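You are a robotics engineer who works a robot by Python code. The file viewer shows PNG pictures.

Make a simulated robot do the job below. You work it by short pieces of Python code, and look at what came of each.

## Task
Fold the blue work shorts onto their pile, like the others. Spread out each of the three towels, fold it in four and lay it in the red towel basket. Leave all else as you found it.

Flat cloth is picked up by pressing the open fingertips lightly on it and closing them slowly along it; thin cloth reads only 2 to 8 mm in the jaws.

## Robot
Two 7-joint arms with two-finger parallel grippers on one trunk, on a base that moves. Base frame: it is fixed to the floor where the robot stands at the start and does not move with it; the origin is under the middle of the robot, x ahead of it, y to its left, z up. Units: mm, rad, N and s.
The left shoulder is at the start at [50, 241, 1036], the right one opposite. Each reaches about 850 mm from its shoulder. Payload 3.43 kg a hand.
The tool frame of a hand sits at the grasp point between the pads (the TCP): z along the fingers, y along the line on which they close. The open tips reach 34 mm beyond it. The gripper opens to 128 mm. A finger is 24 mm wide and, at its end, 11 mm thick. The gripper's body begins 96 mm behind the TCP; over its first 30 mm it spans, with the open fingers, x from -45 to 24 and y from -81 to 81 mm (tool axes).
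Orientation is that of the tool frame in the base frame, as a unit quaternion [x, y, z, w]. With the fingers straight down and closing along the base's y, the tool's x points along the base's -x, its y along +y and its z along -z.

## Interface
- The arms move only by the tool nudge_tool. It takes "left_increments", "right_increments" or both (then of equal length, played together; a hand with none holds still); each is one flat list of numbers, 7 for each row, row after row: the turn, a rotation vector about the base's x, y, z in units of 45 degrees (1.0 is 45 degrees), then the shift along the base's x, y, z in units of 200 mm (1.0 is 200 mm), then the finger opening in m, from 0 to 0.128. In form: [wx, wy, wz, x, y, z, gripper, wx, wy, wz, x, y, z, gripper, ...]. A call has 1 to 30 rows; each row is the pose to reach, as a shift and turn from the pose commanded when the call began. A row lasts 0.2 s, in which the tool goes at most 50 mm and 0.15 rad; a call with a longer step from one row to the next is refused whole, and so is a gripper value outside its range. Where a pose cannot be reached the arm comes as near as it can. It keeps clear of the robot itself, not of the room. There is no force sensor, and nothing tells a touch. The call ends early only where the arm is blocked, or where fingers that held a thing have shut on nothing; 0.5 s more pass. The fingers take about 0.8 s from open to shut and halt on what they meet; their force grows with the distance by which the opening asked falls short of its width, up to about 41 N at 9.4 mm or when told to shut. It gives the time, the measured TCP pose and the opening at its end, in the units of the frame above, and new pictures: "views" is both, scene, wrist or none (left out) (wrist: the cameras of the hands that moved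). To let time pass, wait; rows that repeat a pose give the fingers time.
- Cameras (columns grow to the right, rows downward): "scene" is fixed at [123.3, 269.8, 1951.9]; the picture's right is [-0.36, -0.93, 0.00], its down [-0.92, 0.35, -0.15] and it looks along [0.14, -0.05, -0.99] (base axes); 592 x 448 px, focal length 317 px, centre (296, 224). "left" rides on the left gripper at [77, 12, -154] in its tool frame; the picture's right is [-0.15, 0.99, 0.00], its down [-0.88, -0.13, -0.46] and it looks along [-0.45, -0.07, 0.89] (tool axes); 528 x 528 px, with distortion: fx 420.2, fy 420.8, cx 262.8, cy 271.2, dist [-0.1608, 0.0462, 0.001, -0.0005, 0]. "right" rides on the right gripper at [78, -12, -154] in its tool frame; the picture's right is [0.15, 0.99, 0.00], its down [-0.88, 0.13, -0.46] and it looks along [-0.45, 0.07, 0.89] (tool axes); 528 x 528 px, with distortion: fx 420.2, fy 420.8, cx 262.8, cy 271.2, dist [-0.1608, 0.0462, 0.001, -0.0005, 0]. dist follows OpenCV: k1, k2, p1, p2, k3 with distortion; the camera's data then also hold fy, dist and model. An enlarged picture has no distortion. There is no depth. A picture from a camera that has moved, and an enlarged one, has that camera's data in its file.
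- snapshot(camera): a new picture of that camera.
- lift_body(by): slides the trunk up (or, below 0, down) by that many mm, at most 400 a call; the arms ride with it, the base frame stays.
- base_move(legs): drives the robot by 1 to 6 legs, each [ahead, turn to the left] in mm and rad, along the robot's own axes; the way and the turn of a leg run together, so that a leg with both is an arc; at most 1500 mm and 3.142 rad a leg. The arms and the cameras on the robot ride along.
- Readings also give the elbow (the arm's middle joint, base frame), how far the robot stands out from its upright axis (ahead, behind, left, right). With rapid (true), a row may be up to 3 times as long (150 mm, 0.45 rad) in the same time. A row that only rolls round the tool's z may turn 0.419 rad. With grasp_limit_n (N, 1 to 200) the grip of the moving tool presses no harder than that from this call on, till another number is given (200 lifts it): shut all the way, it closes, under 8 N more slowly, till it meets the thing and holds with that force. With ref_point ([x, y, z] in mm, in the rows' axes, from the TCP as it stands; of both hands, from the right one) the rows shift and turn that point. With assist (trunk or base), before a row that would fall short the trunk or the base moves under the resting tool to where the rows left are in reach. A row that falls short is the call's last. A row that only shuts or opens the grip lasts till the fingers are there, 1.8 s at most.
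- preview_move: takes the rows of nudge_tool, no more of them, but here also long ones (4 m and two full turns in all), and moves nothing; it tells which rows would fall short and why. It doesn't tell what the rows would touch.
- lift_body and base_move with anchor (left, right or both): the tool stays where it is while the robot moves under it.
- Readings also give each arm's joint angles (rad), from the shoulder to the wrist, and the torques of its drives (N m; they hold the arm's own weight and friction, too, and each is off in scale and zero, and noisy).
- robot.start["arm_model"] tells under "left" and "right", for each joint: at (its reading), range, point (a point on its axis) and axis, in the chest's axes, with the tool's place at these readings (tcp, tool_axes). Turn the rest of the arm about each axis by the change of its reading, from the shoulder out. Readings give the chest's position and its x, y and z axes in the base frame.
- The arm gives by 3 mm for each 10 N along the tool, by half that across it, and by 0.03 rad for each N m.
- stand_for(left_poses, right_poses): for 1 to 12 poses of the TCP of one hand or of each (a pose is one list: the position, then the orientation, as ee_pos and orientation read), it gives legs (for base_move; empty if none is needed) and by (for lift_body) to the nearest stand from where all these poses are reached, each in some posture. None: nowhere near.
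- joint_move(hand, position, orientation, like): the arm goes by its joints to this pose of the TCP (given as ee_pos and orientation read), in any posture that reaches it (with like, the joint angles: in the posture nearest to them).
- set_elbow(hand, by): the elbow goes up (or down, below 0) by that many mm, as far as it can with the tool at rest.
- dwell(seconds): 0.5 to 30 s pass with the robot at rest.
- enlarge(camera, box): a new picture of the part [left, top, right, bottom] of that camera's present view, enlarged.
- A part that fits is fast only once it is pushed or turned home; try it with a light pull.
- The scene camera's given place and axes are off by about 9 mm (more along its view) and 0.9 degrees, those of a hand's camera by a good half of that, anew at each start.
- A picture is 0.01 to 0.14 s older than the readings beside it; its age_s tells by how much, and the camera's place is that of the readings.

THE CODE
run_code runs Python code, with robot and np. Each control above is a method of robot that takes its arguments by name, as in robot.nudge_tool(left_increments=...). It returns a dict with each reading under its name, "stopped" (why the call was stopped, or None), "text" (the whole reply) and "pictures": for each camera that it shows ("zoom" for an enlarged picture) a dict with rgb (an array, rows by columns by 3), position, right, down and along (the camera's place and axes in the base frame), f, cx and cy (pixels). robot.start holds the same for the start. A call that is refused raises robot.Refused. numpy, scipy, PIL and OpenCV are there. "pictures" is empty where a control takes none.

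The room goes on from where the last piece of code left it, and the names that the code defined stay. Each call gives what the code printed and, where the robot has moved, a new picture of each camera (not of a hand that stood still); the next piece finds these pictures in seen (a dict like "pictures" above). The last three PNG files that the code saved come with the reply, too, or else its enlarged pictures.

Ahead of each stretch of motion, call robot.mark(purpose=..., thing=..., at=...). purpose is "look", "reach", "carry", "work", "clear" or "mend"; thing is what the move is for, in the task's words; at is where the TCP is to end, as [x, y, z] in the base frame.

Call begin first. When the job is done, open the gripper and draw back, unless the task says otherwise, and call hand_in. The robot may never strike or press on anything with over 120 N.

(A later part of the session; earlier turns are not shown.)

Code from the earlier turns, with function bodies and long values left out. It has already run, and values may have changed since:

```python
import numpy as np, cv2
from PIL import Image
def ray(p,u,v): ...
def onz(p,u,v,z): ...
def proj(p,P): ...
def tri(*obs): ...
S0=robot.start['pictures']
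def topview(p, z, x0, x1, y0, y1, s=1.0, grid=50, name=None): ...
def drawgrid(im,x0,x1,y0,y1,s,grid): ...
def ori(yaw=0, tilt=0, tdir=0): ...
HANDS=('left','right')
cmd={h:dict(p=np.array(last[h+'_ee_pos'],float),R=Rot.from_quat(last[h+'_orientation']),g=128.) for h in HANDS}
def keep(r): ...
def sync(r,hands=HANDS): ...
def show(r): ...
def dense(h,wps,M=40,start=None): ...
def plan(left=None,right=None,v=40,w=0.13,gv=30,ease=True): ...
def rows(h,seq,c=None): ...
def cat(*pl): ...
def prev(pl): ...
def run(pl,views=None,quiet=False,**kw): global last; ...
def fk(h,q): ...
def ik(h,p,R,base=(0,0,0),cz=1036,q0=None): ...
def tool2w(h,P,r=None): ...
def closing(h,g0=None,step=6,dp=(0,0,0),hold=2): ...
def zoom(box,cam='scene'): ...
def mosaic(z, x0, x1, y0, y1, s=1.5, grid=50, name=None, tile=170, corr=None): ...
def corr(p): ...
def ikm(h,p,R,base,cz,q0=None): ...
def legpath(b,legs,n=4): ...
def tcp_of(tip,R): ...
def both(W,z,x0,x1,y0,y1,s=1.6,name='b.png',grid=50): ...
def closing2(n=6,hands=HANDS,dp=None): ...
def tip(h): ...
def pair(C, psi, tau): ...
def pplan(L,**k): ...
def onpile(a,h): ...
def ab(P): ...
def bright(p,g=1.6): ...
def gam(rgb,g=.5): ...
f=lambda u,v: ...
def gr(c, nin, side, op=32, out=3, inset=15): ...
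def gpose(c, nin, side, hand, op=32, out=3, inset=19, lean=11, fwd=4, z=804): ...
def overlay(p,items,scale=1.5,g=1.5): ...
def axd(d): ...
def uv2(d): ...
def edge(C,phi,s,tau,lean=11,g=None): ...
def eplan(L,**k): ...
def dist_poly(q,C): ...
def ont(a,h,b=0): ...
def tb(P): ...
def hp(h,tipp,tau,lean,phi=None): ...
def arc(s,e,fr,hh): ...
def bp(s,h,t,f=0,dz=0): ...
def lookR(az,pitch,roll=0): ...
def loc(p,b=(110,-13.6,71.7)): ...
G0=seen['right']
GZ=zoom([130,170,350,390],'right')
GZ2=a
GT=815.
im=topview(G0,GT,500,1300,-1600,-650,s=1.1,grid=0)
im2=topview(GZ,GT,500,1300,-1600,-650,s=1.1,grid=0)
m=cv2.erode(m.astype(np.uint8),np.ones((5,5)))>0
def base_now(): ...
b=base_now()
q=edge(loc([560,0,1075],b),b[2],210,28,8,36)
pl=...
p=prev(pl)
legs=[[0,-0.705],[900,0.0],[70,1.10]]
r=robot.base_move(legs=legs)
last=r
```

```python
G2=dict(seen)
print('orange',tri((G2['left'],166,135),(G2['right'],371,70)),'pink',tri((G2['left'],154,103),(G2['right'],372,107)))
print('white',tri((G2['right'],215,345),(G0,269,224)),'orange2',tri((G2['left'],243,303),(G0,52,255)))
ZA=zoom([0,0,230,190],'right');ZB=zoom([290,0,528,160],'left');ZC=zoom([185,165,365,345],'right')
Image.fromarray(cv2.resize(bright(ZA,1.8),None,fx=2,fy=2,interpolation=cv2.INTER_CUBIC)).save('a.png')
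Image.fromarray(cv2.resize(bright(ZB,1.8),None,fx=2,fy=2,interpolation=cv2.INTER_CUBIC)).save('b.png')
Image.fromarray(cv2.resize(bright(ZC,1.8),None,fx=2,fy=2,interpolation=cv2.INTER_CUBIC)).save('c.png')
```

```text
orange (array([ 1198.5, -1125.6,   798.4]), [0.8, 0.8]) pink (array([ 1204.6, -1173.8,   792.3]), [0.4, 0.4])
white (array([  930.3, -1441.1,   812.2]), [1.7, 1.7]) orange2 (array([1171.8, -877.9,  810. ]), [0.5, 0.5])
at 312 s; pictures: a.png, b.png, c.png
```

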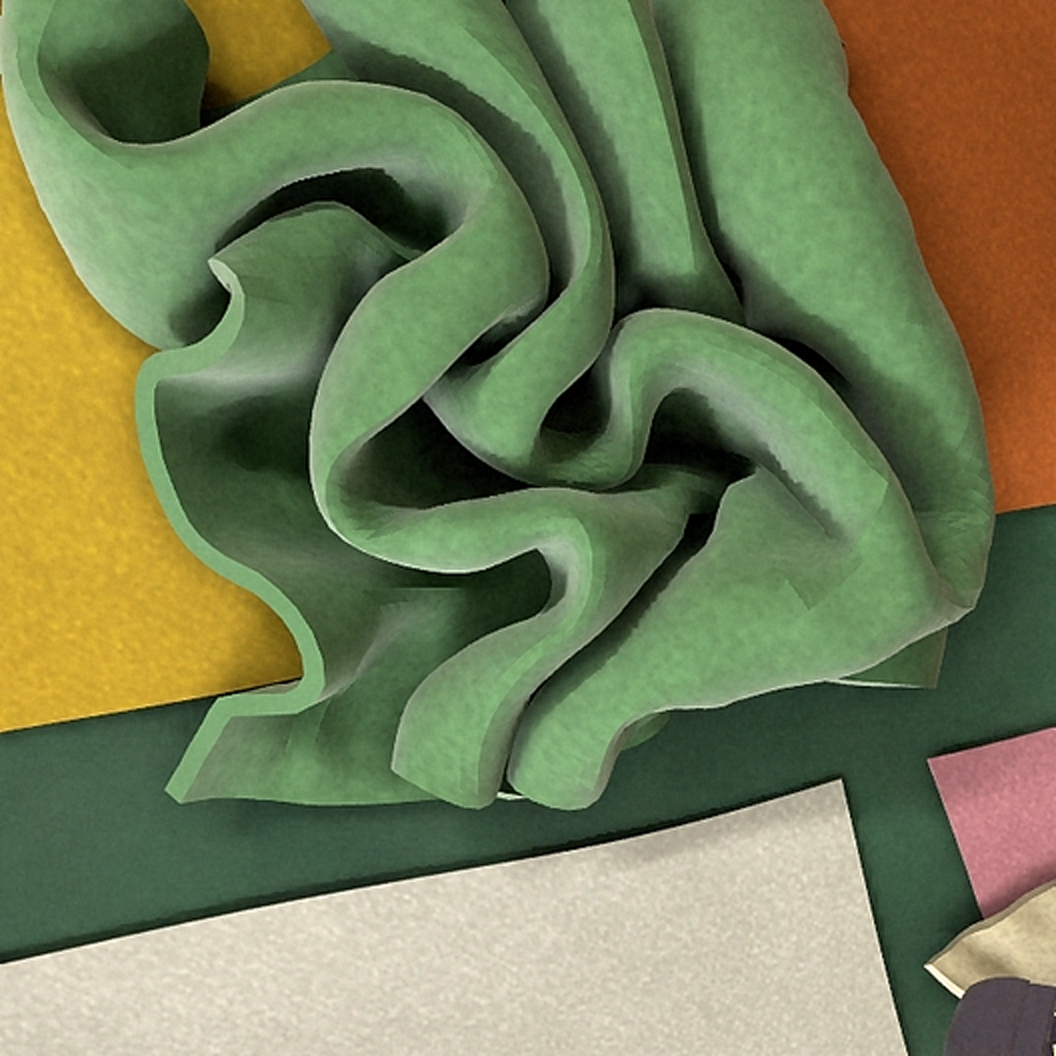

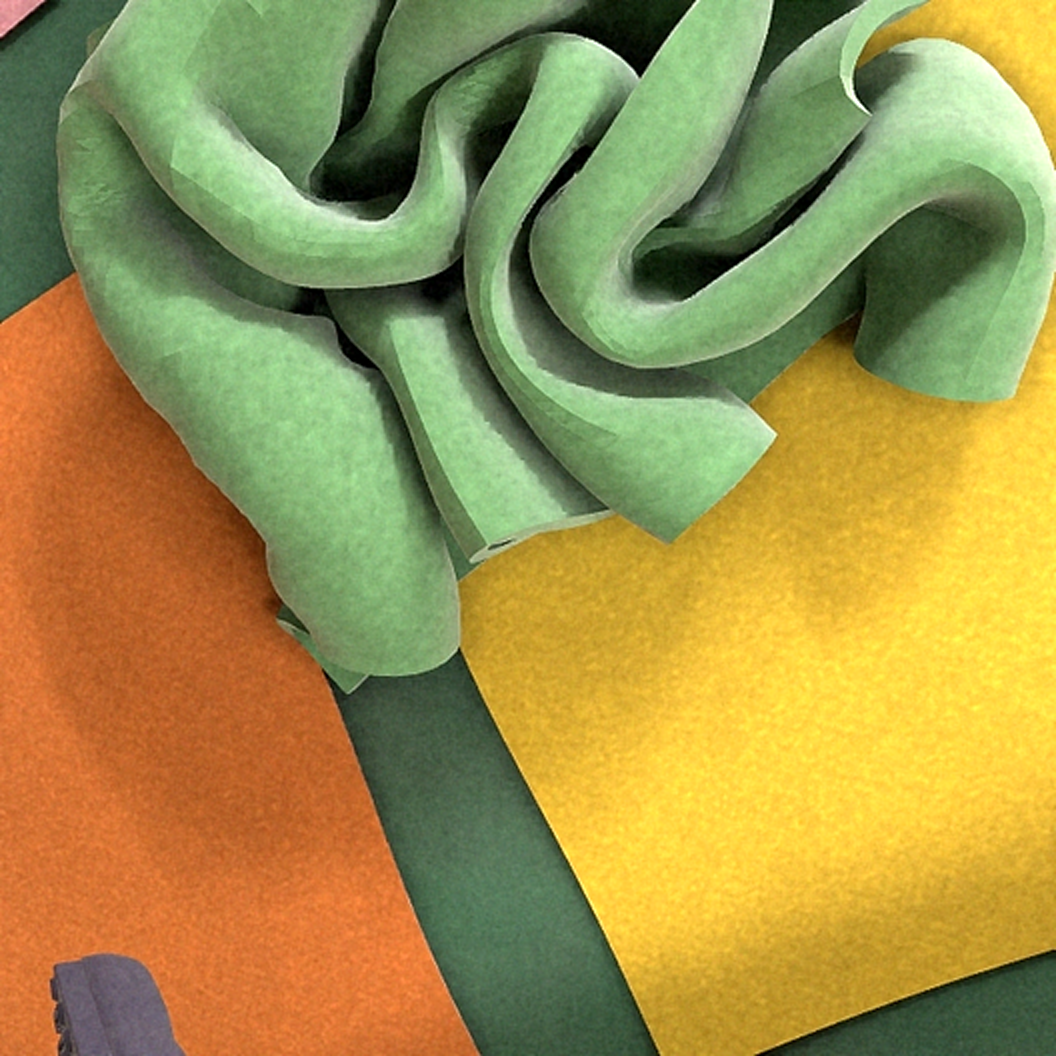

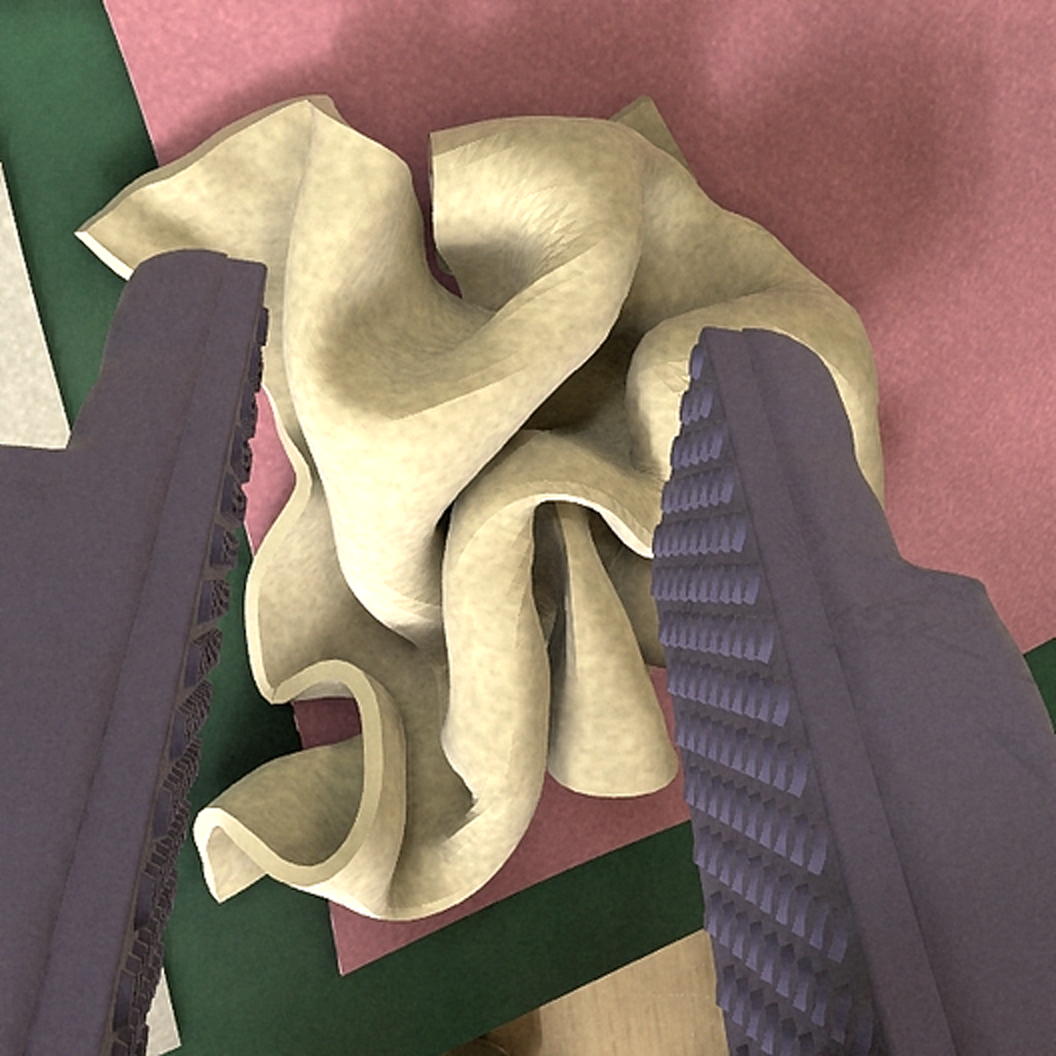

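```python
def T2(a,b,pa,pb): 
    X,e=tri((pa,a[0]/2,a[1]/2),(pb,b[0]/2,b[1]/2));return X,e
print('green corner',T2((808,774),(175,795),GZ2,ZA))
print('green kink',T2((735,750),(222,706),GZ2,ZA))
print('green crest',T2((675,690),(312,690),GZ2,ZA))
print('green trough',T2((595,820),(150,385),GZ2,ZA))
print('green crest2',T2((515,745),(218,268),GZ2,ZA))
print('green top',T2((360,432),(965,600),GZ2,ZA))
print('yellow corner',T2((1056,988),(0,0),GZ2,ZA)[0]*0,'pink near-left',onz(ZA,928/2,759/2,803),'white',onz(ZA,842/2,779/2,803))
print('cream NL',T2((548,488),(78,233),GZ2,ZC),T2((550,430),(130,275),GZ2,ZC))
print('cream left edge',T2((402,368),(310,100),GZ2,ZC))
print('cream NR',T2((815,345),(220,900),GZ2,ZC),'arch',T2((755,228),(375,700),GZ2,ZC))
print('pink corner',T2((807,295),(343,975),GZ2,ZC))
for z in (805,820,835): print(z,onz(ZC,39,116.5,z),onz(ZA,463,483,z),onz(GZ2,274,244,z))
```

```text
green corner (array([  771.7, -1179.8,   821.4]), [2.5, 2.5])
green kink (array([  785.8, -1162.4,   830.3]), [2.1, 2.1])
green crest (array([  804.5, -1159.1,   842.5]), [0.0, 0.0])
green trough (array([  789.7, -1104.1,   831.5]), [3.2, 3.2])
green crest2 (array([  806.3, -1087.1,   855.3]), [2.9, 2.9])
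green top (array([  933.6, -1156.7,   871.2]), [3.9, 3.9])
yellow corner [ 0. -0.  0.] pink near-left [  947.7 -1199.    803. ] white [  923.4 -1200.5   803. ]
cream NL (array([  933.1, -1251.2,   816.5]), [1.5, 1.5]) (array([  936.6, -1254.9,   834.9]), [0.5, 0.5])
cream left edge (array([  970.7, -1224. ,   851.9]), [2.1, 2.1])
cream NR (array([  943.6, -1405.7,   814.2]), [2.4, 2.4]) arch (array([  942.2, -1335. ,   884.8]), [15.0, 15.0])
pink corner (array([  971.1, -1436.7,   813.1]), [2.3, 2.3])
805 [  938.3 -1253.9   805. ] [  938.2 -1253.9   805. ] [  944.2 -1267.8   805. ]
820 [  933.3 -1249.4   820. ] [  933.2 -1249.4   820. ] [  927.9 -1247.2   820. ]
835 [  928.3 -1244.9   835. ] [  928.2 -1244.9   835. ] [  911.6 -1226.6   835. ]
at 312 s; pictures: none, as the robot has not moved
```

```python
print(onz(ZA,90,400,815),onz(ZA,220,401,806))
RLg=ori(8,20,8);RRc=ori(-100,12,-5)
pl=plan(left=[(tcp_of([800,-1060,990],ori(40,24,0)),ori(40,24,0),38),(tcp_of([770,-1168,890],RLg),RLg,38)],right=[(tcp_of([915,-1250,1010],ori(-102,20,-10)),ori(-102,20,-10),36),(tcp_of([940,-1268,925],RRc),RRc,36)],v=35)
p=prev(pl)
if 'every row' in p['text']:
    robot.mark(purpose='reach',thing='green and cream towels, one corner each',at=list(pl['left'][-1][0]))
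    r=run(pl,views='wrist');G3=r['pictures']
    ZD=zoom([130,60,400,330],'left');ZE=zoom([150,90,400,340],'right')
    Image.fromarray(cv2.resize(bright(ZD,1.8),None,fx=2,fy=2,interpolation=cv2.INTER_CUBIC)).save('a.png')
    Image.fromarray(cv2.resize(bright(ZE,1.8),None,fx=2,fy=2,interpolation=cv2.INTER_CUBIC)).save('b.png')
```

```text
[  774.  -1180.3   815. ] [  825.6 -1190.3   806. ]
rows 11 every row is in reach
t 314.7 stopped None
  left [  757.9 -1169.6   921.4] err [-0.6  0.  -0.5] rot 0.004 grip 37.3 q [1.78, -0.2, -1.65, 1.4, -1.66, 1.62, -1.18] elb [734.0, -887.0, 1164.0]
  right [  932.7 -1266.4   958.3] err [-0.3  1.   0. ] rot 0.007 grip 35.6 q [1.82, 0.39, -1.75, 1.09, -1.43, 1.43, -0.96] elb [604.0, -1371.0, 1172.0]
at 315 s; pictures: scene, right, left, a.png, b.png
```

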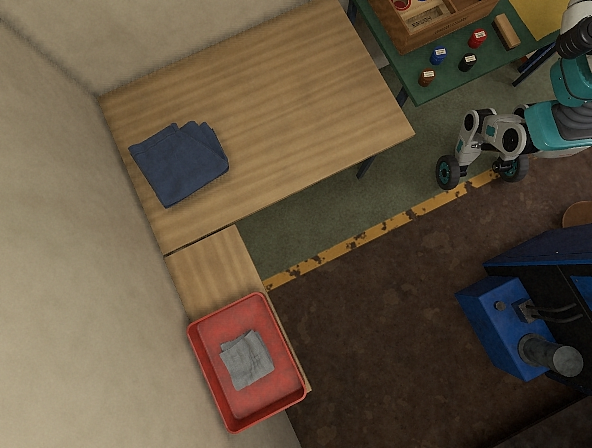

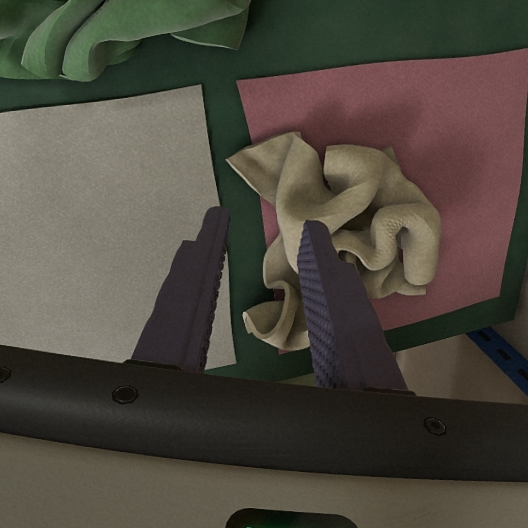

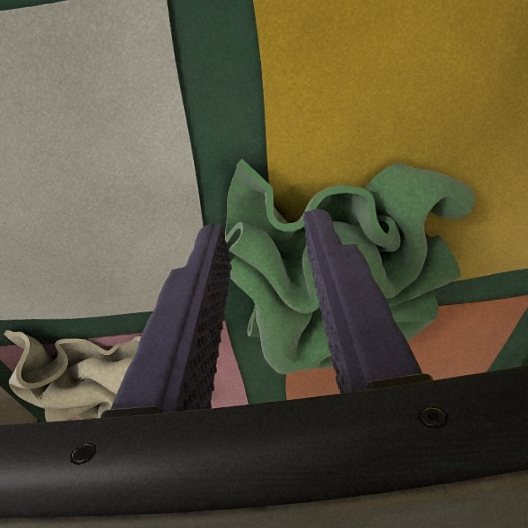

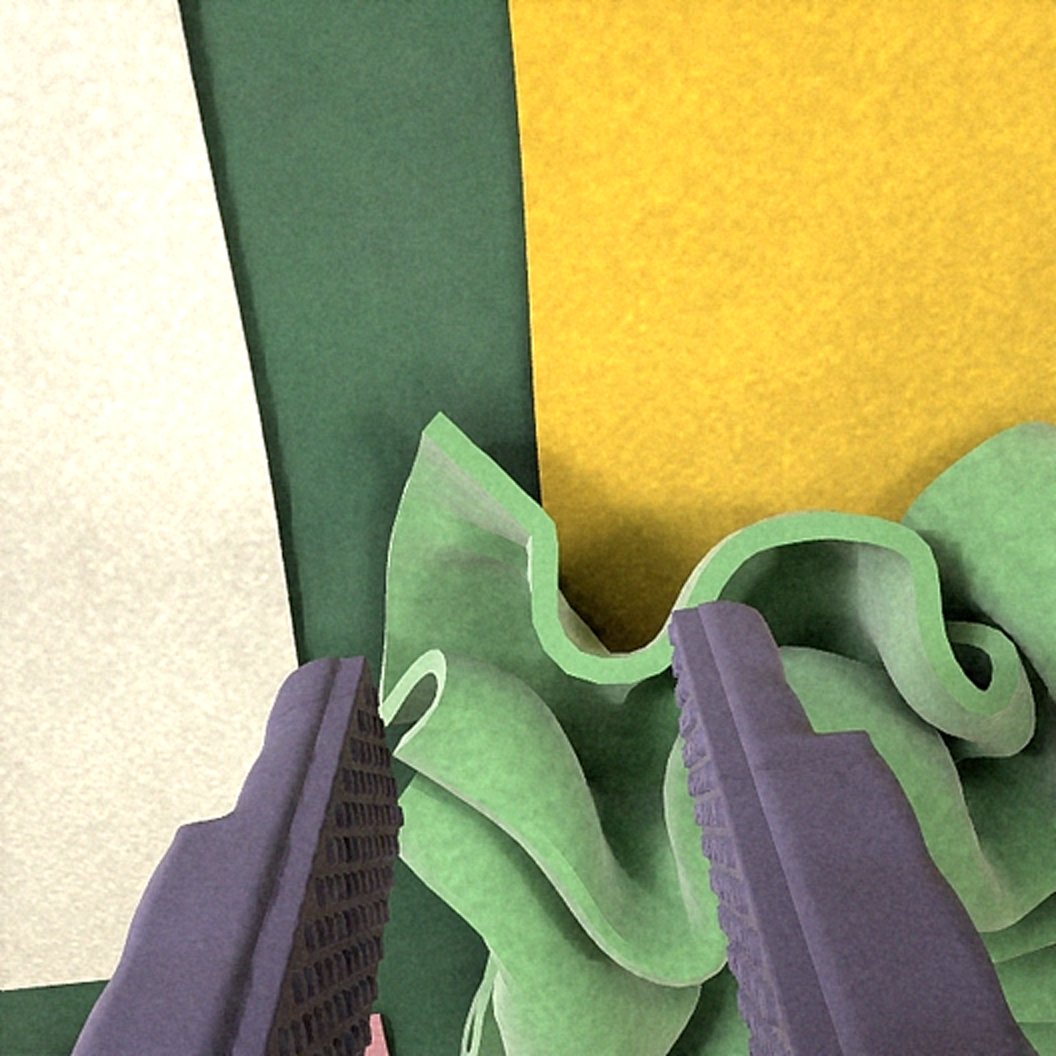

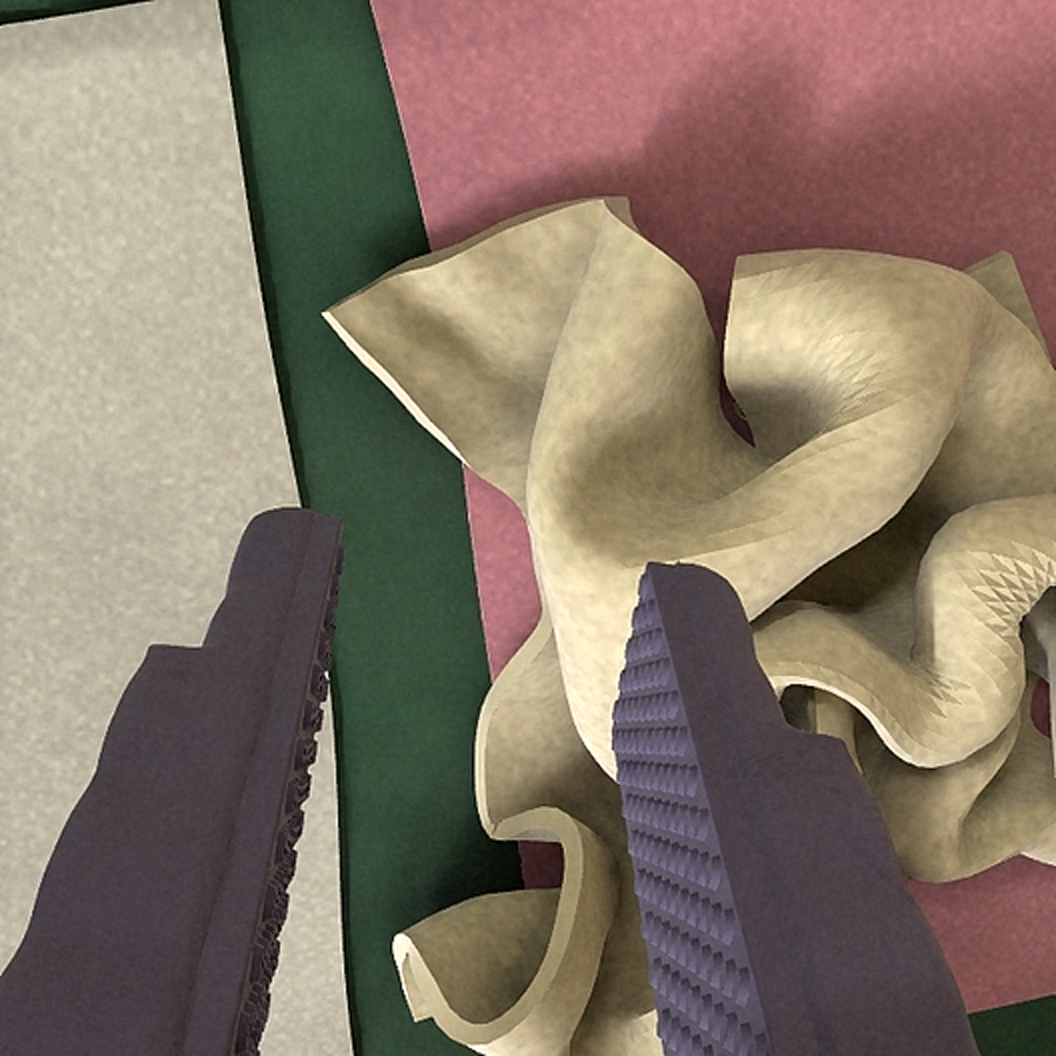

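```python
print('green corner',T2((437,420),(175,795),ZD,ZA),'kink',T2((540,528),(222,706),ZD,ZA),'crest',T2((560,655),(312,690),ZD,ZA))
print('green ridge end',T2((430,655),(395,768),ZD,ZA))
print('white corner',tri((G3['right'],202,85),(ZA,421,389.5)),'pink',tri((G3['right'],236,80),(ZA,464,379.5)))
print('white far-right',tri((G3['right'],235,363),(G2['right'],215,345)))
print('pink NR',tri((G3['right'],280,354),(ZC,171.5,487.5)))
print('cream NL',T2((323,313),(78,233),ZE,ZC),'ridge top',T2((605,200),(310,100),ZE,ZC))
print('cream NR',tri((G3['left'],5,333),(ZC,110,450)),T2((418,1018),(220,900),ZE,ZC))
print('cream FL',T2((1005,254),(645,97),ZE,ZC),'green FR',tri((G3['right'],238,49),(ZA,467.5,343)))
print('pink/white with left',tri((G3['left'],226,321),(G3['right'],236,80)),onz(G3['left'],212,308,800))
```

```text
green corner (array([  773.2, -1178.7,   813.3]), [0.7, 0.7]) kink (array([  787.4, -1161.5,   824.3]), [0.1, 0.1]) crest (array([  804.6, -1159.1,   837.2]), [0.5, 0.5])
green ridge end (array([  817.3, -1180.2,   820.6]), [0.9, 0.9])
white corner (array([  924.8, -1202.2,   797.1]), [0.7, 0.7]) pink (array([  948.1, -1199.9,   800.9]), [0.6, 0.6])
white far-right (array([  934.8, -1447.6,   800.1]), [1.0, 1.0])
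pink NR (array([  978.5, -1444.9,   799.1]), [0.3, 0.3])
cream NL (array([  937. , -1253.3,   808.6]), [0.5, 0.5]) ridge top (array([  987.9, -1236.9,   809. ]), [0.7, 0.7])
cream NR (array([  945.7, -1407.4,   812.5]), [2.1, 2.1]) (array([  948.2, -1409.1,   806.1]), [0.2, 0.2])
cream FL (array([ 1069.9, -1252.5,   801.8]), [0.9, 0.9]) green FR (array([  948.5, -1179.9,   812.8]), [0.5, 0.5])
pink/white with left (array([  947.2, -1199.1,   805.6]), [1.0, 1.0]) [  934.1 -1210.1   800. ]
at 315 s; pictures: none, as the robot has not moved
```

```python
RLg=ori(8,10,8);RRc=ori(-201,10,-21)
tG=np.array([786,-1170,805.]);tC=np.array([955.5,-1260.5,804.2])
pl=plan(left=[(tcp_of(tG+[-10,0,70],RLg),RLg,35),(tcp_of(tG+[-6,0,42],RLg),RLg,35)],right=[(tcp_of(tC+[-6,0,95],ori(-165,10,-15)),ori(-165,10,-15),52),(tcp_of(tC+[-6,2,50],RRc),RRc,58)],v=30,w=.14)
p=prev(pl)
if 'every row' in p['text']:
    r=run(pl,views='wrist');G4=r['pictures']
    Image.fromarray(np.hstack([overlay(G4[h],[(tG,RLg,35),(tC,RRc,58)],g=1.8) for h in HANDS])).save('a.png')
```

```text
rows 14 every row is in reach
t 318.0 stopped None
  left [  774.2 -1170.5   880. ] err [ 0.   0.3 -0.5] rot 0.007 grip 34.3 q [1.67, -0.16, -1.66, 1.28, -1.62, 1.55, -1.32] elb [744.0, -877.0, 1129.9]
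  right [  943.5 -1256.5   887.1] err [-0.5 -0.1 -0.6] rot 0.005 grip 57.4 q [1.75, 0.29, -1.87, 0.99, -1.42, 1.33, 0.81] elb [624.0, -1345.0, 1148.0]
at 318 s; pictures: scene, right, left, a.png
```

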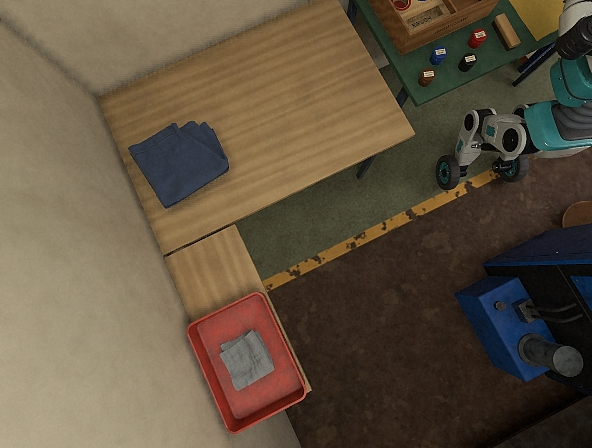

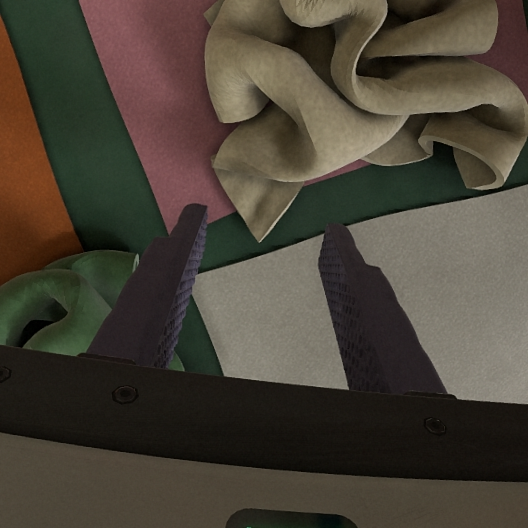

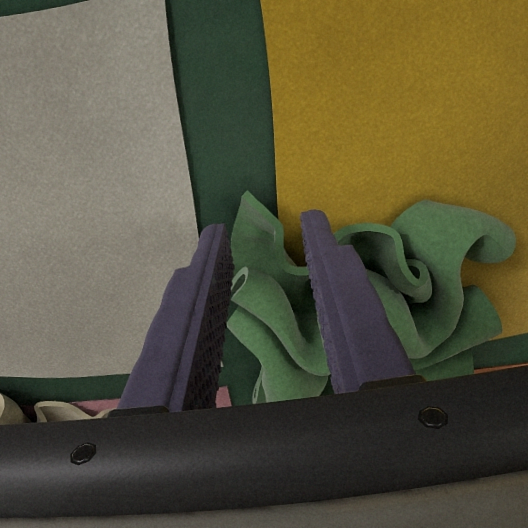

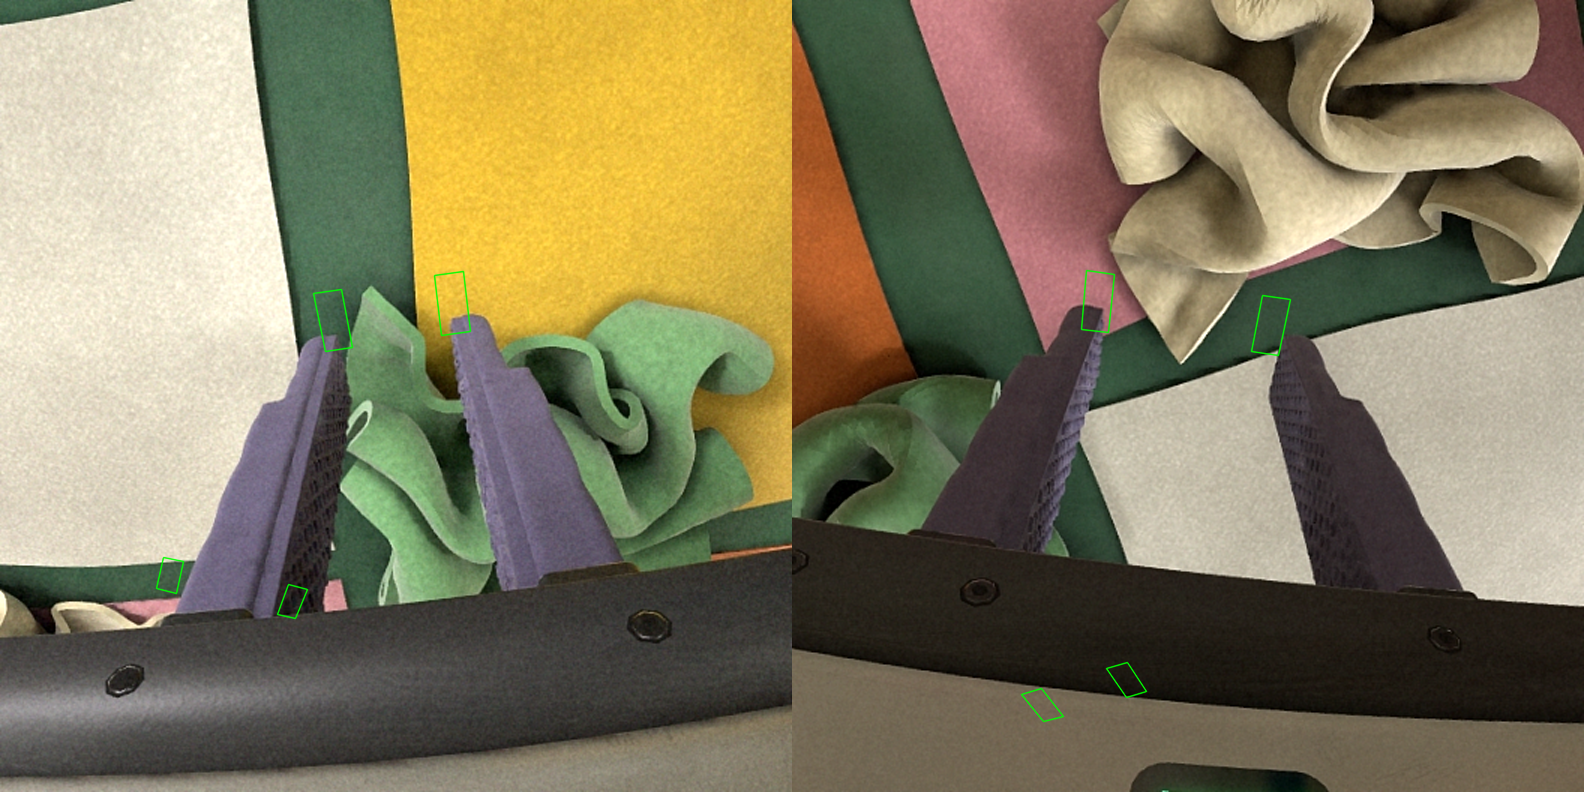

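```python
tG=np.array([789.5,-1170.5,805.]);tC=np.array([956.5,-1261,804.0])
pl=plan(left=[(tcp_of(tG+[-3,0,16],RLg),RLg,35),(tcp_of(tG,RLg),RLg,35)],right=[(tcp_of(tC+[-3,1,16],RRc),RRc,58),(tcp_of(tC,RRc),RRc,58)],v=16)
r=run(pl,views='wrist');G5=r['pictures']
e=[r[h+'_ee_pos'][2]-cmd[h]['p'][2] for h in HANDS]
Image.fromarray(np.hstack([bright(G5[h],1.8) for h in HANDS])).save('a.png')
if max(e)<0.8: r=run(closing2(2),views='wrist')
```

```text
t 319.3 stopped None
  left [  783.8 -1171.2   838.2] err [ 0.1  0.1 -0.3] rot 0.006 grip 34.3 q [1.6, -0.17, -1.71, 1.24, -1.67, 1.49, -1.34] elb [744.0, -880.0, 1108.0]
  right [  950.8 -1258.1   837.4] err [-0.2  0.8 -0.1] rot 0.002 grip 57.4 q [1.66, 0.26, -1.89, 0.93, -1.45, 1.26, 0.79] elb [631.0, -1338.0, 1121.0]
t 325.9 stopped None
  left [  783.8 -1171.4   838.6] err [ 0.1 -0.1  0.1] rot 0.006 grip 4.0 q [1.6, -0.17, -1.71, 1.23, -1.67, 1.49, -1.34] elb [744.0, -880.0, 1107.0]
  right [  950.6 -1258.    837.8] err [-0.4  0.9  0.3] rot 0.003 grip 5.0 q [1.66, 0.26, -1.89, 0.93, -1.45, 1.26, 0.79] elb [631.0, -1338.0, 1121.0]
at 326 s; pictures: scene, right, left, a.png
```

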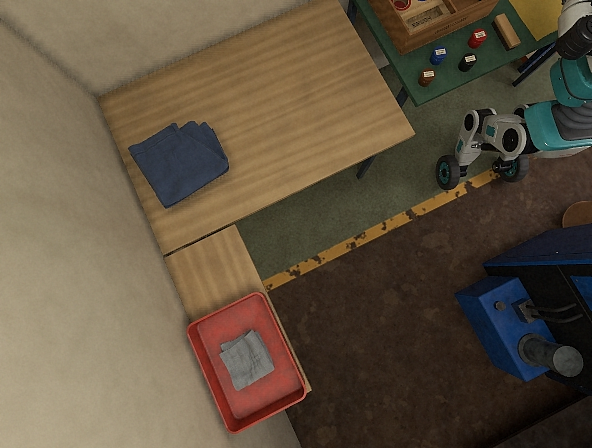

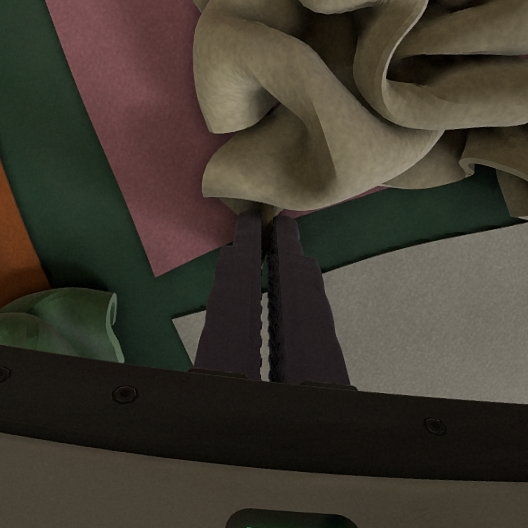

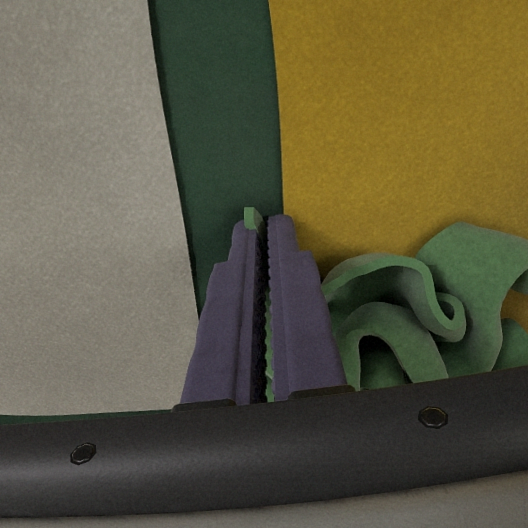

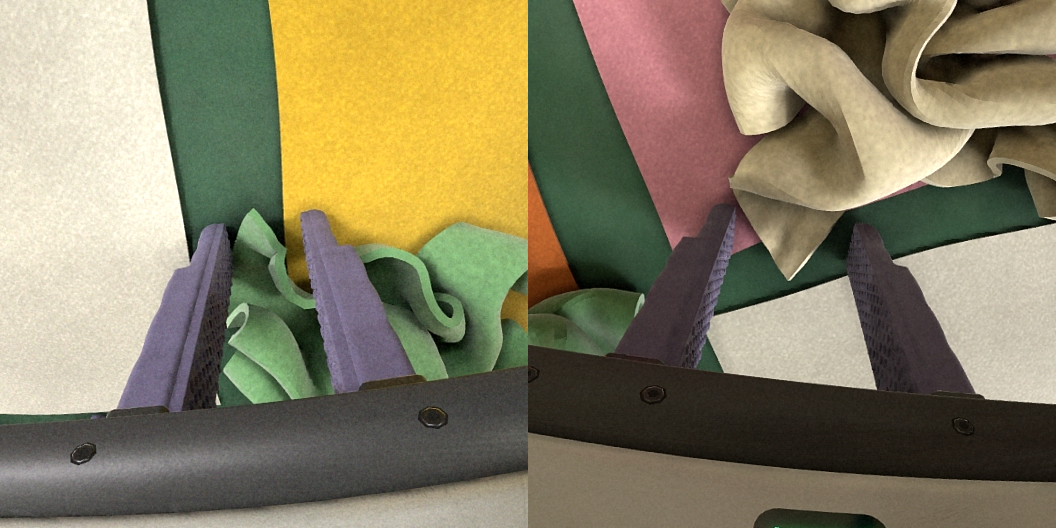

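```python
robot.mark(purpose='carry',thing='green and cream towels to the work table',at=[850,-1095,1080])
RL1=ori(12,16,8);RR1=ori(-195,22,-15)
pl=plan(left=[(tcp_of([800,-1160,850],RLg),RLg,None),(tcp_of([850,-1105,940],RL1),RL1,None)],right=[(tcp_of([965,-1268,850],RRc),RRc,None),(tcp_of([1010,-1305,940],RR1),RR1,None)],v=22)
p=prev(pl)
if 'every row' in p['text']:
    r=run(pl,views='wrist');G6=r['pictures']
    Image.fromarray(np.hstack([bright(G6[h],1.8) for h in HANDS])).save('a.png')
    if min(r['left_grip_width'],r['right_grip_width'])>1.5:
        r=robot.lift_body(by=120);last=r;sync(r);show(r);print(r['trunk travel left (down, up)'])
```

```text
rows 9 every row is in reach
t 328.3 stopped None
  left [  840.8 -1106.2   973. ] err [0.1 0.1 0.3] rot 0.006 grip 4.0 q [1.83, 0.04, -1.59, 1.36, -1.58, 1.66, -1.38] elb [758.0, -817.0, 1182.0]
  right [  997.9 -1301.8   971.8] err [ 0.2 -0.1  0.3] rot 0.002 grip 4.6 q [1.83, 0.29, -1.82, 0.85, -1.48, 1.28, 0.58] elb [619.0, -1344.0, 1174.0]
t 330.4 stopped None
  left [  841.2 -1105.9  1092.1] err [0. 0. 0.] rot 0.000 grip 4.0 q [1.83, 0.04, -1.59, 1.36, -1.59, 1.66, -1.38] elb [758.0, -817.0, 1301.0]
  right [  998.  -1301.6  1090.5] err [0. 0. 0.] rot 0.000 grip 4.6 q [1.84, 0.29, -1.84, 0.85, -1.46, 1.27, 0.58] elb [619.0, -1344.0, 1295.0]
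[-392.0, 9.0]
at 330 s; pictures: scene, right, left, a.png
```

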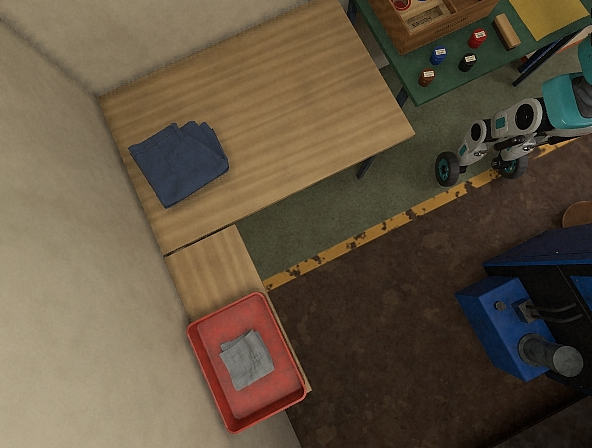

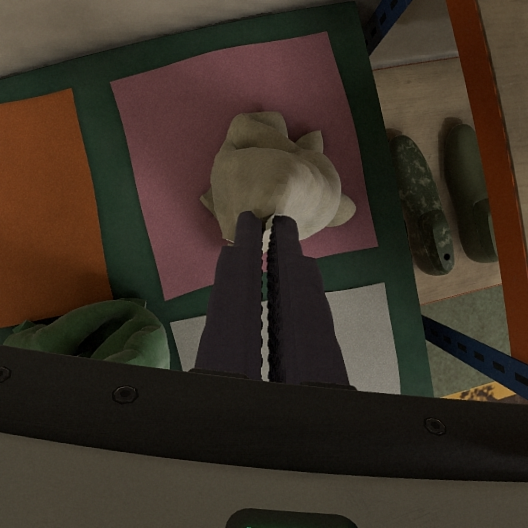

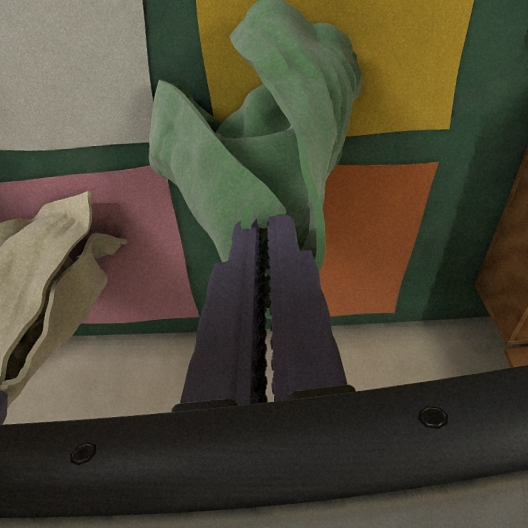

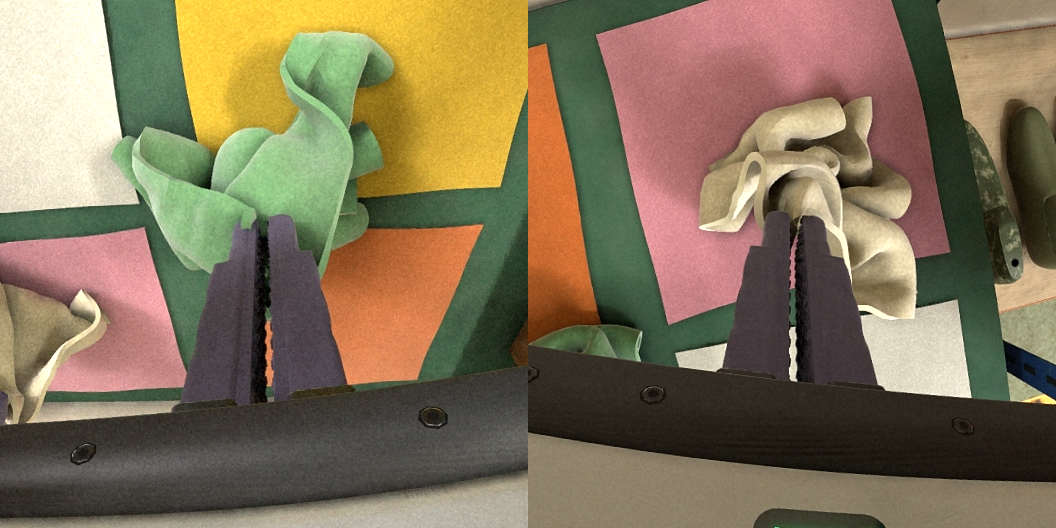

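```python
b=base_now()
RL2=ori(15,32,0);RR2=ori(-192,34,-12);RL3=ori(20,35,b[2]);RR3=ori(-185,35,b[2])
pl=plan(left=[(tcp_of([855,-1095,1270],RL2),RL2,None),(tcp_of(loc([530,140,1320],b),RL3),RL3,None)],right=[(tcp_of([1000,-1295,1270],RR2),RR2,None),(tcp_of(loc([530,-140,1320],b),RR3),RR3,None)],v=30)
p=prev(pl)
if 'every row' in p['text']:
    r=run(pl,views='wrist');print(r['stands out'])
```

```text
rows 15 every row is in reach
t 336.7 stopped None
  left [ 890.5 -947.1 1348.2] err [-0.5 -0.3  0.3] rot 0.005 grip 4.0 q [2.24, 0.53, -1.41, 1.54, -1.53, 1.76, -1.53] elb [712.0, -655.0, 1396.0]
  right [  822.4 -1217.9  1349.1] err [-0.7  0.5  1.2] rot 0.005 grip 3.0 q [2.42, 0.53, -1.67, 1.53, -1.36, 1.6, 0.84] elb [496.9, -1385.0, 1428.0]
[540.0, 280.0, 450.0, 440.0]
at 337 s; pictures: scene, right, left
```

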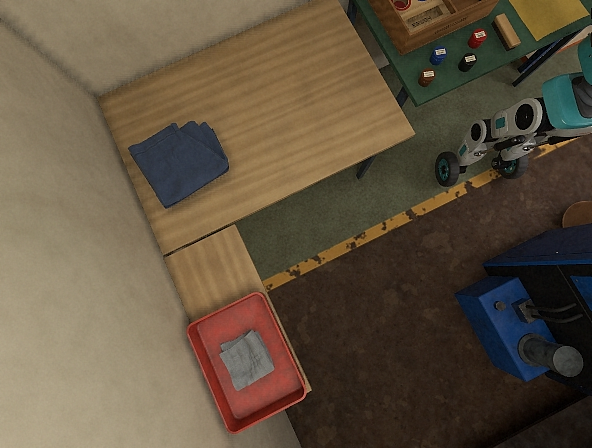

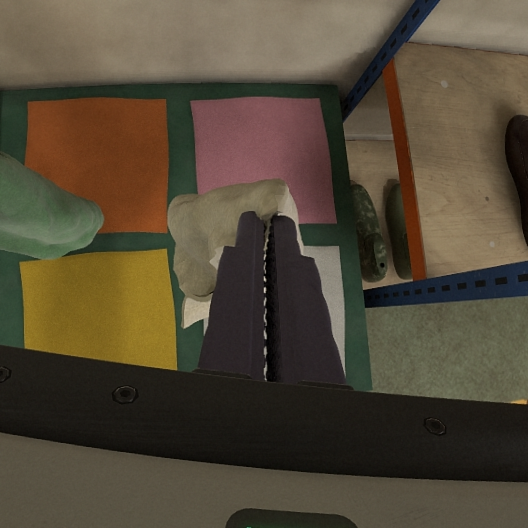

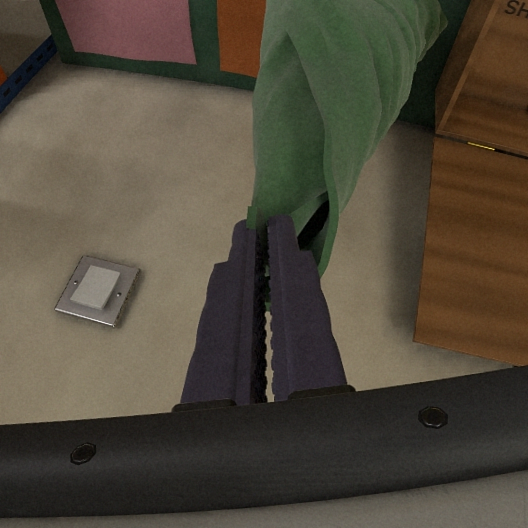

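```python
G7=dict(seen)
for z in (840,880,920): print(z,onz(G7['right'],98,222,z),tip('left'))
legs=[[0,-1.06],[-975,0],[0,1.50]]
print(np.round(legpath(base_now(),legs,1)))
robot.mark(purpose='carry',thing='green and cream towels to the work table',at=[590,230,1348])
r=robot.base_move(legs=legs);last=r;sync(r);print(r['stopped'],r['robot x, y, heading'],r['chest position']);show(r)
```

```text
840 [  955.2 -1035.8   840. ] [ 909.9 -951.5 1320. ]
880 [  946.2 -1044.9   880. ] [ 909.9 -951.5 1320. ]
920 [  937.1 -1053.9   920. ] [ 909.9 -951.5 1320. ]
[[ 362. -959.  -75.]
 [ 106.  -18.  -75.]
 [ 106.  -18.   11.]]
None [122.2, -37.4, 0.159] [119.8, -36.8, 1221.1]
t 348.7 stopped None
  left [ 600.9  182.8 1348.3] err [0. 0. 0.] rot 0.000 grip 3.6 q [2.24, 0.53, -1.41, 1.54, -1.53, 1.76, -1.52] elb [321.0, 381.0, 1396.0]
  right [ 646.2  -93.6 1348.5] err [0. 0. 0.] rot 0.000 grip 2.6 q [2.42, 0.53, -1.67, 1.53, -1.37, 1.6, 0.83] elb [413.0, -376.0, 1428.0]
at 349 s; pictures: scene, right, left
```

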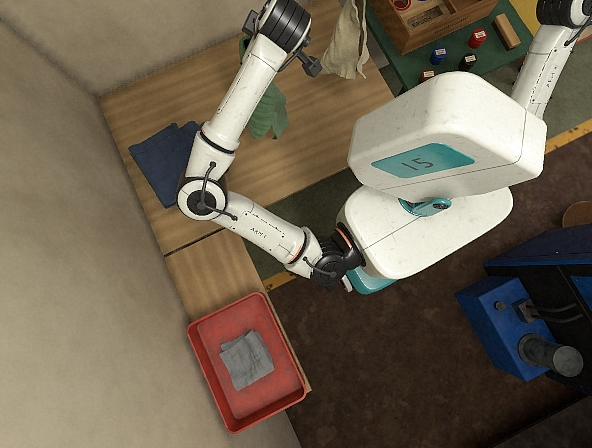

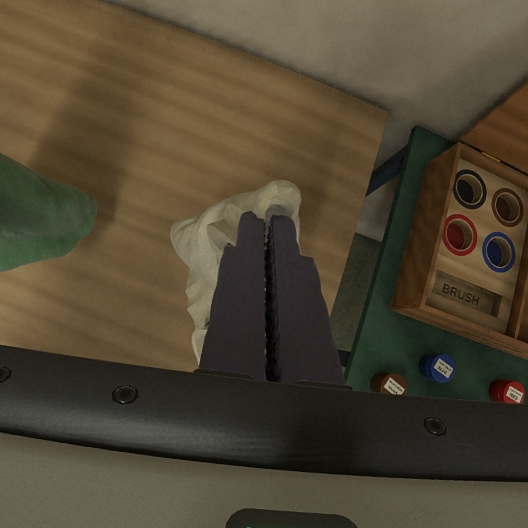

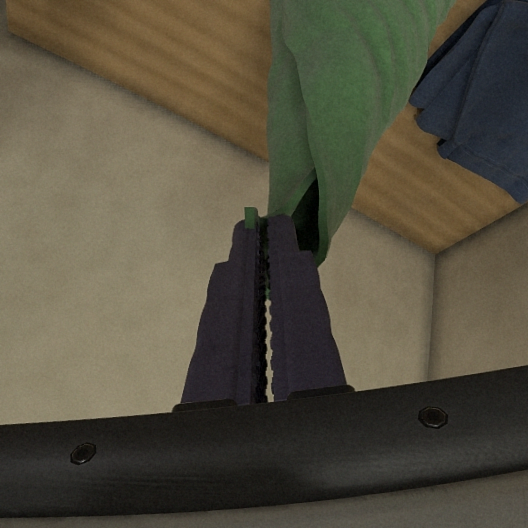

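```python
H0=dict(seen)
ZG=corr(zoom([215,10,325,145]));ZK=corr(zoom([300,0,400,90]))
Image.fromarray(cv2.resize(bright(ZG,1.7),None,fx=1.8,fy=1.8,interpolation=cv2.INTER_CUBIC)).save('a.png')
Image.fromarray(cv2.resize(bright(ZK,1.5),None,fx=1.8,fy=1.8,interpolation=cv2.INTER_CUBIC)).save('b.png')
Image.fromarray(np.hstack([bright(zoom([220,0,480,290],'left'),1.8),bright(zoom([0,130,320,400],'right'),1.8)])).save('c.png')
```

```text
at 353 s; pictures: a.png, b.png, c.png
```

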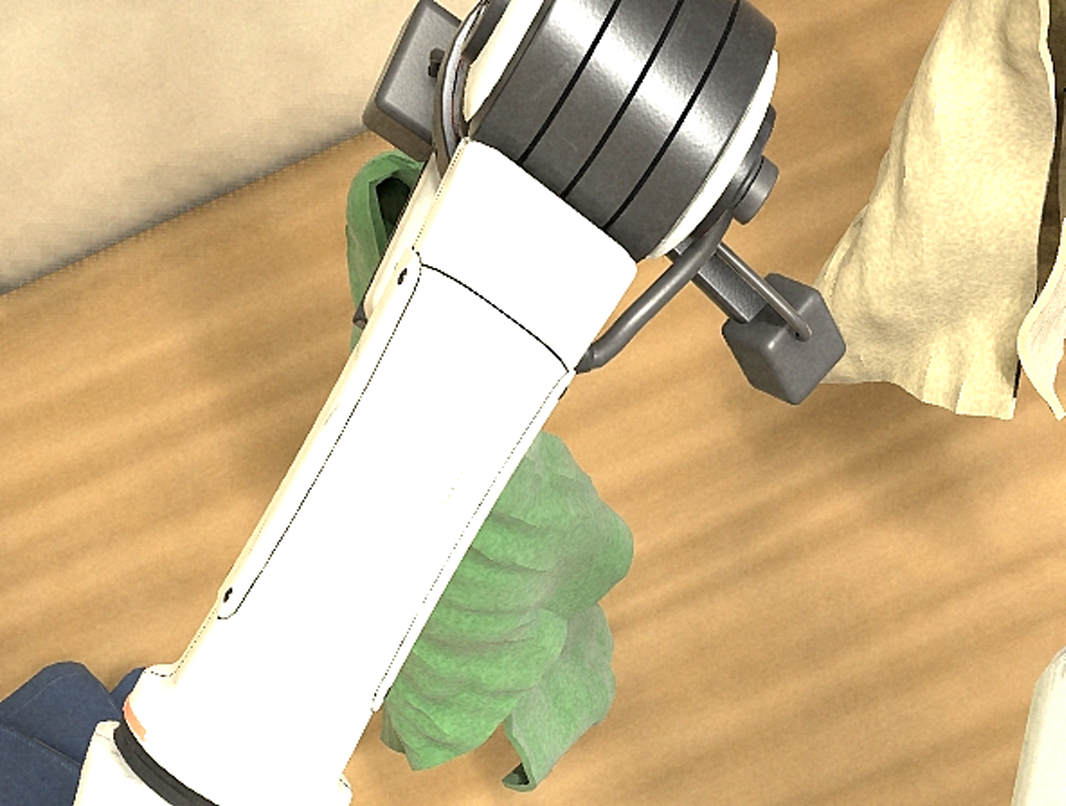

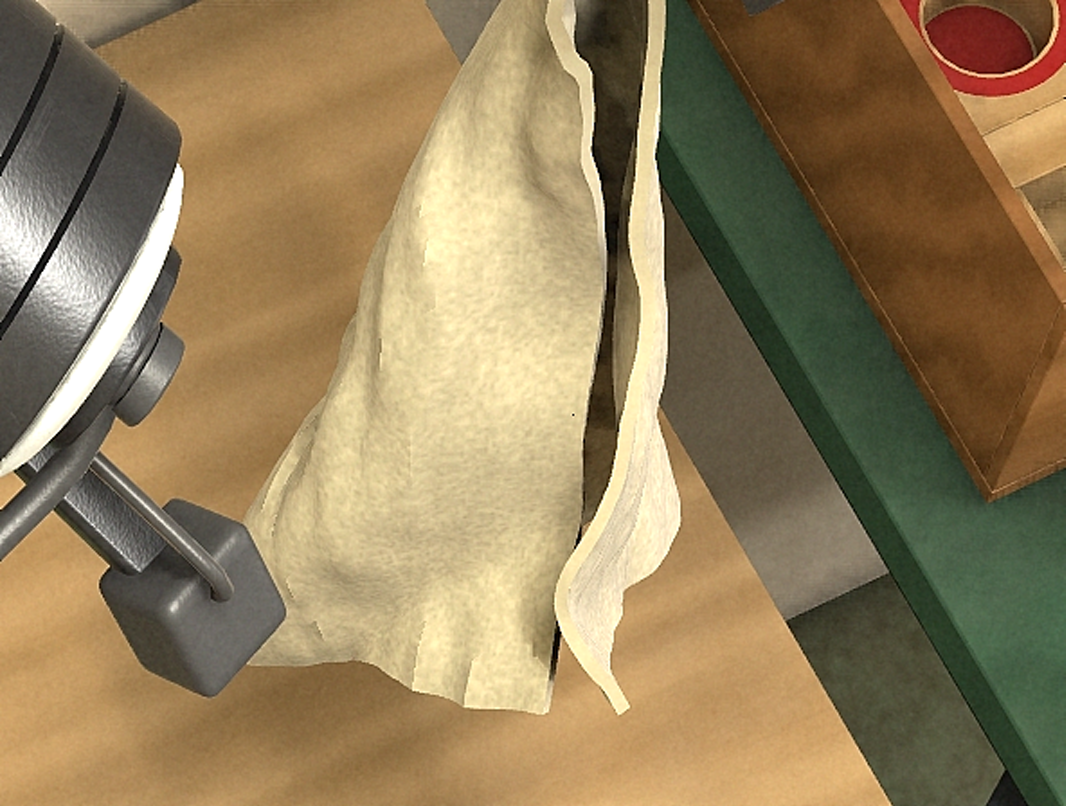

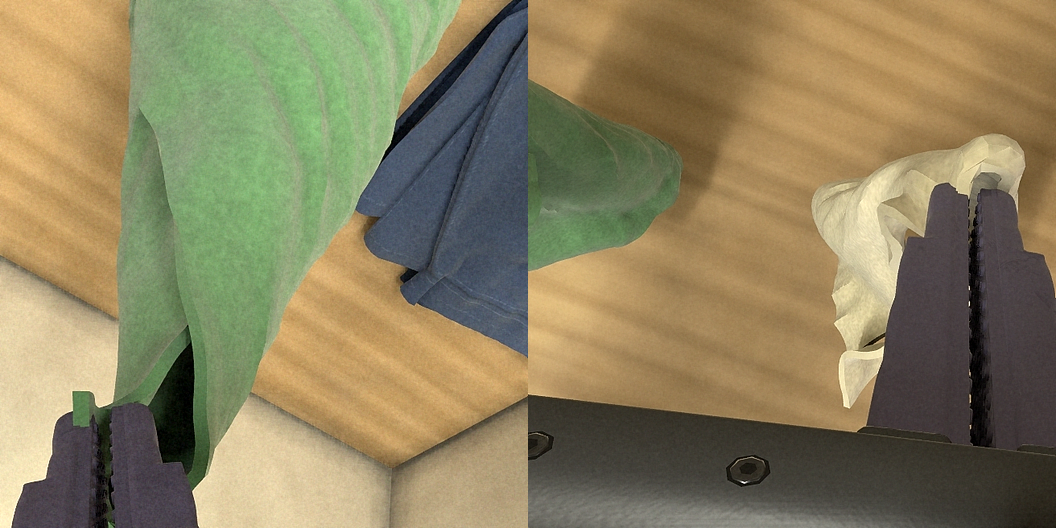

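```python
def vert(p,u,v,xy):
    o,d=ray(p,u,v);t=((np.array(xy)-o[:2])@d[:2])/(d[:2]@d[:2]);return o+d*t
print(tip('left'),tip('right'))
print('green tail',vert(ZG,522/1.8,785/1.8,tip('left')[:2]),vert(ZG,415/1.8,770/1.8,tip('left')[:2]))
ZRr=zoom([0,130,320,400],'right')
print('cream B',tri((ZK,622/1.8,712/1.8),(ZRr,318,408)),'cream A',tri((ZK,547/1.8,712/1.8),(ZRr,310,345)))
print('cream lobe',tri((ZK,240/1.8,660/1.8),(ZRr,287,195)))
print(vert(ZK,622/1.8,712/1.8,tip('right')[:2]))
Image.fromarray(np.hstack([bright(ZRr,1.8),bright(zoom([150,250,260,400],'right'),1.8)])).save('c.png')
```

```text
[ 620.3  186.  1320.6] [ 665.4  -90.3 1320.7]
green tail [623.3 210.9 810.3] [620.1 271.  890.2]
cream B (array([ 579.7,  -88.2, 1097.4]), [2.0, 2.0]) cream A (array([ 608.9,  -71.7, 1068.3]), [8.9, 8.9])
cream lobe (array([ 706.7,   -3.2, 1002.9]), [9.3, 9.3])
[ 632.3 -132.3  996.8]
at 355 s; pictures: c.png
```

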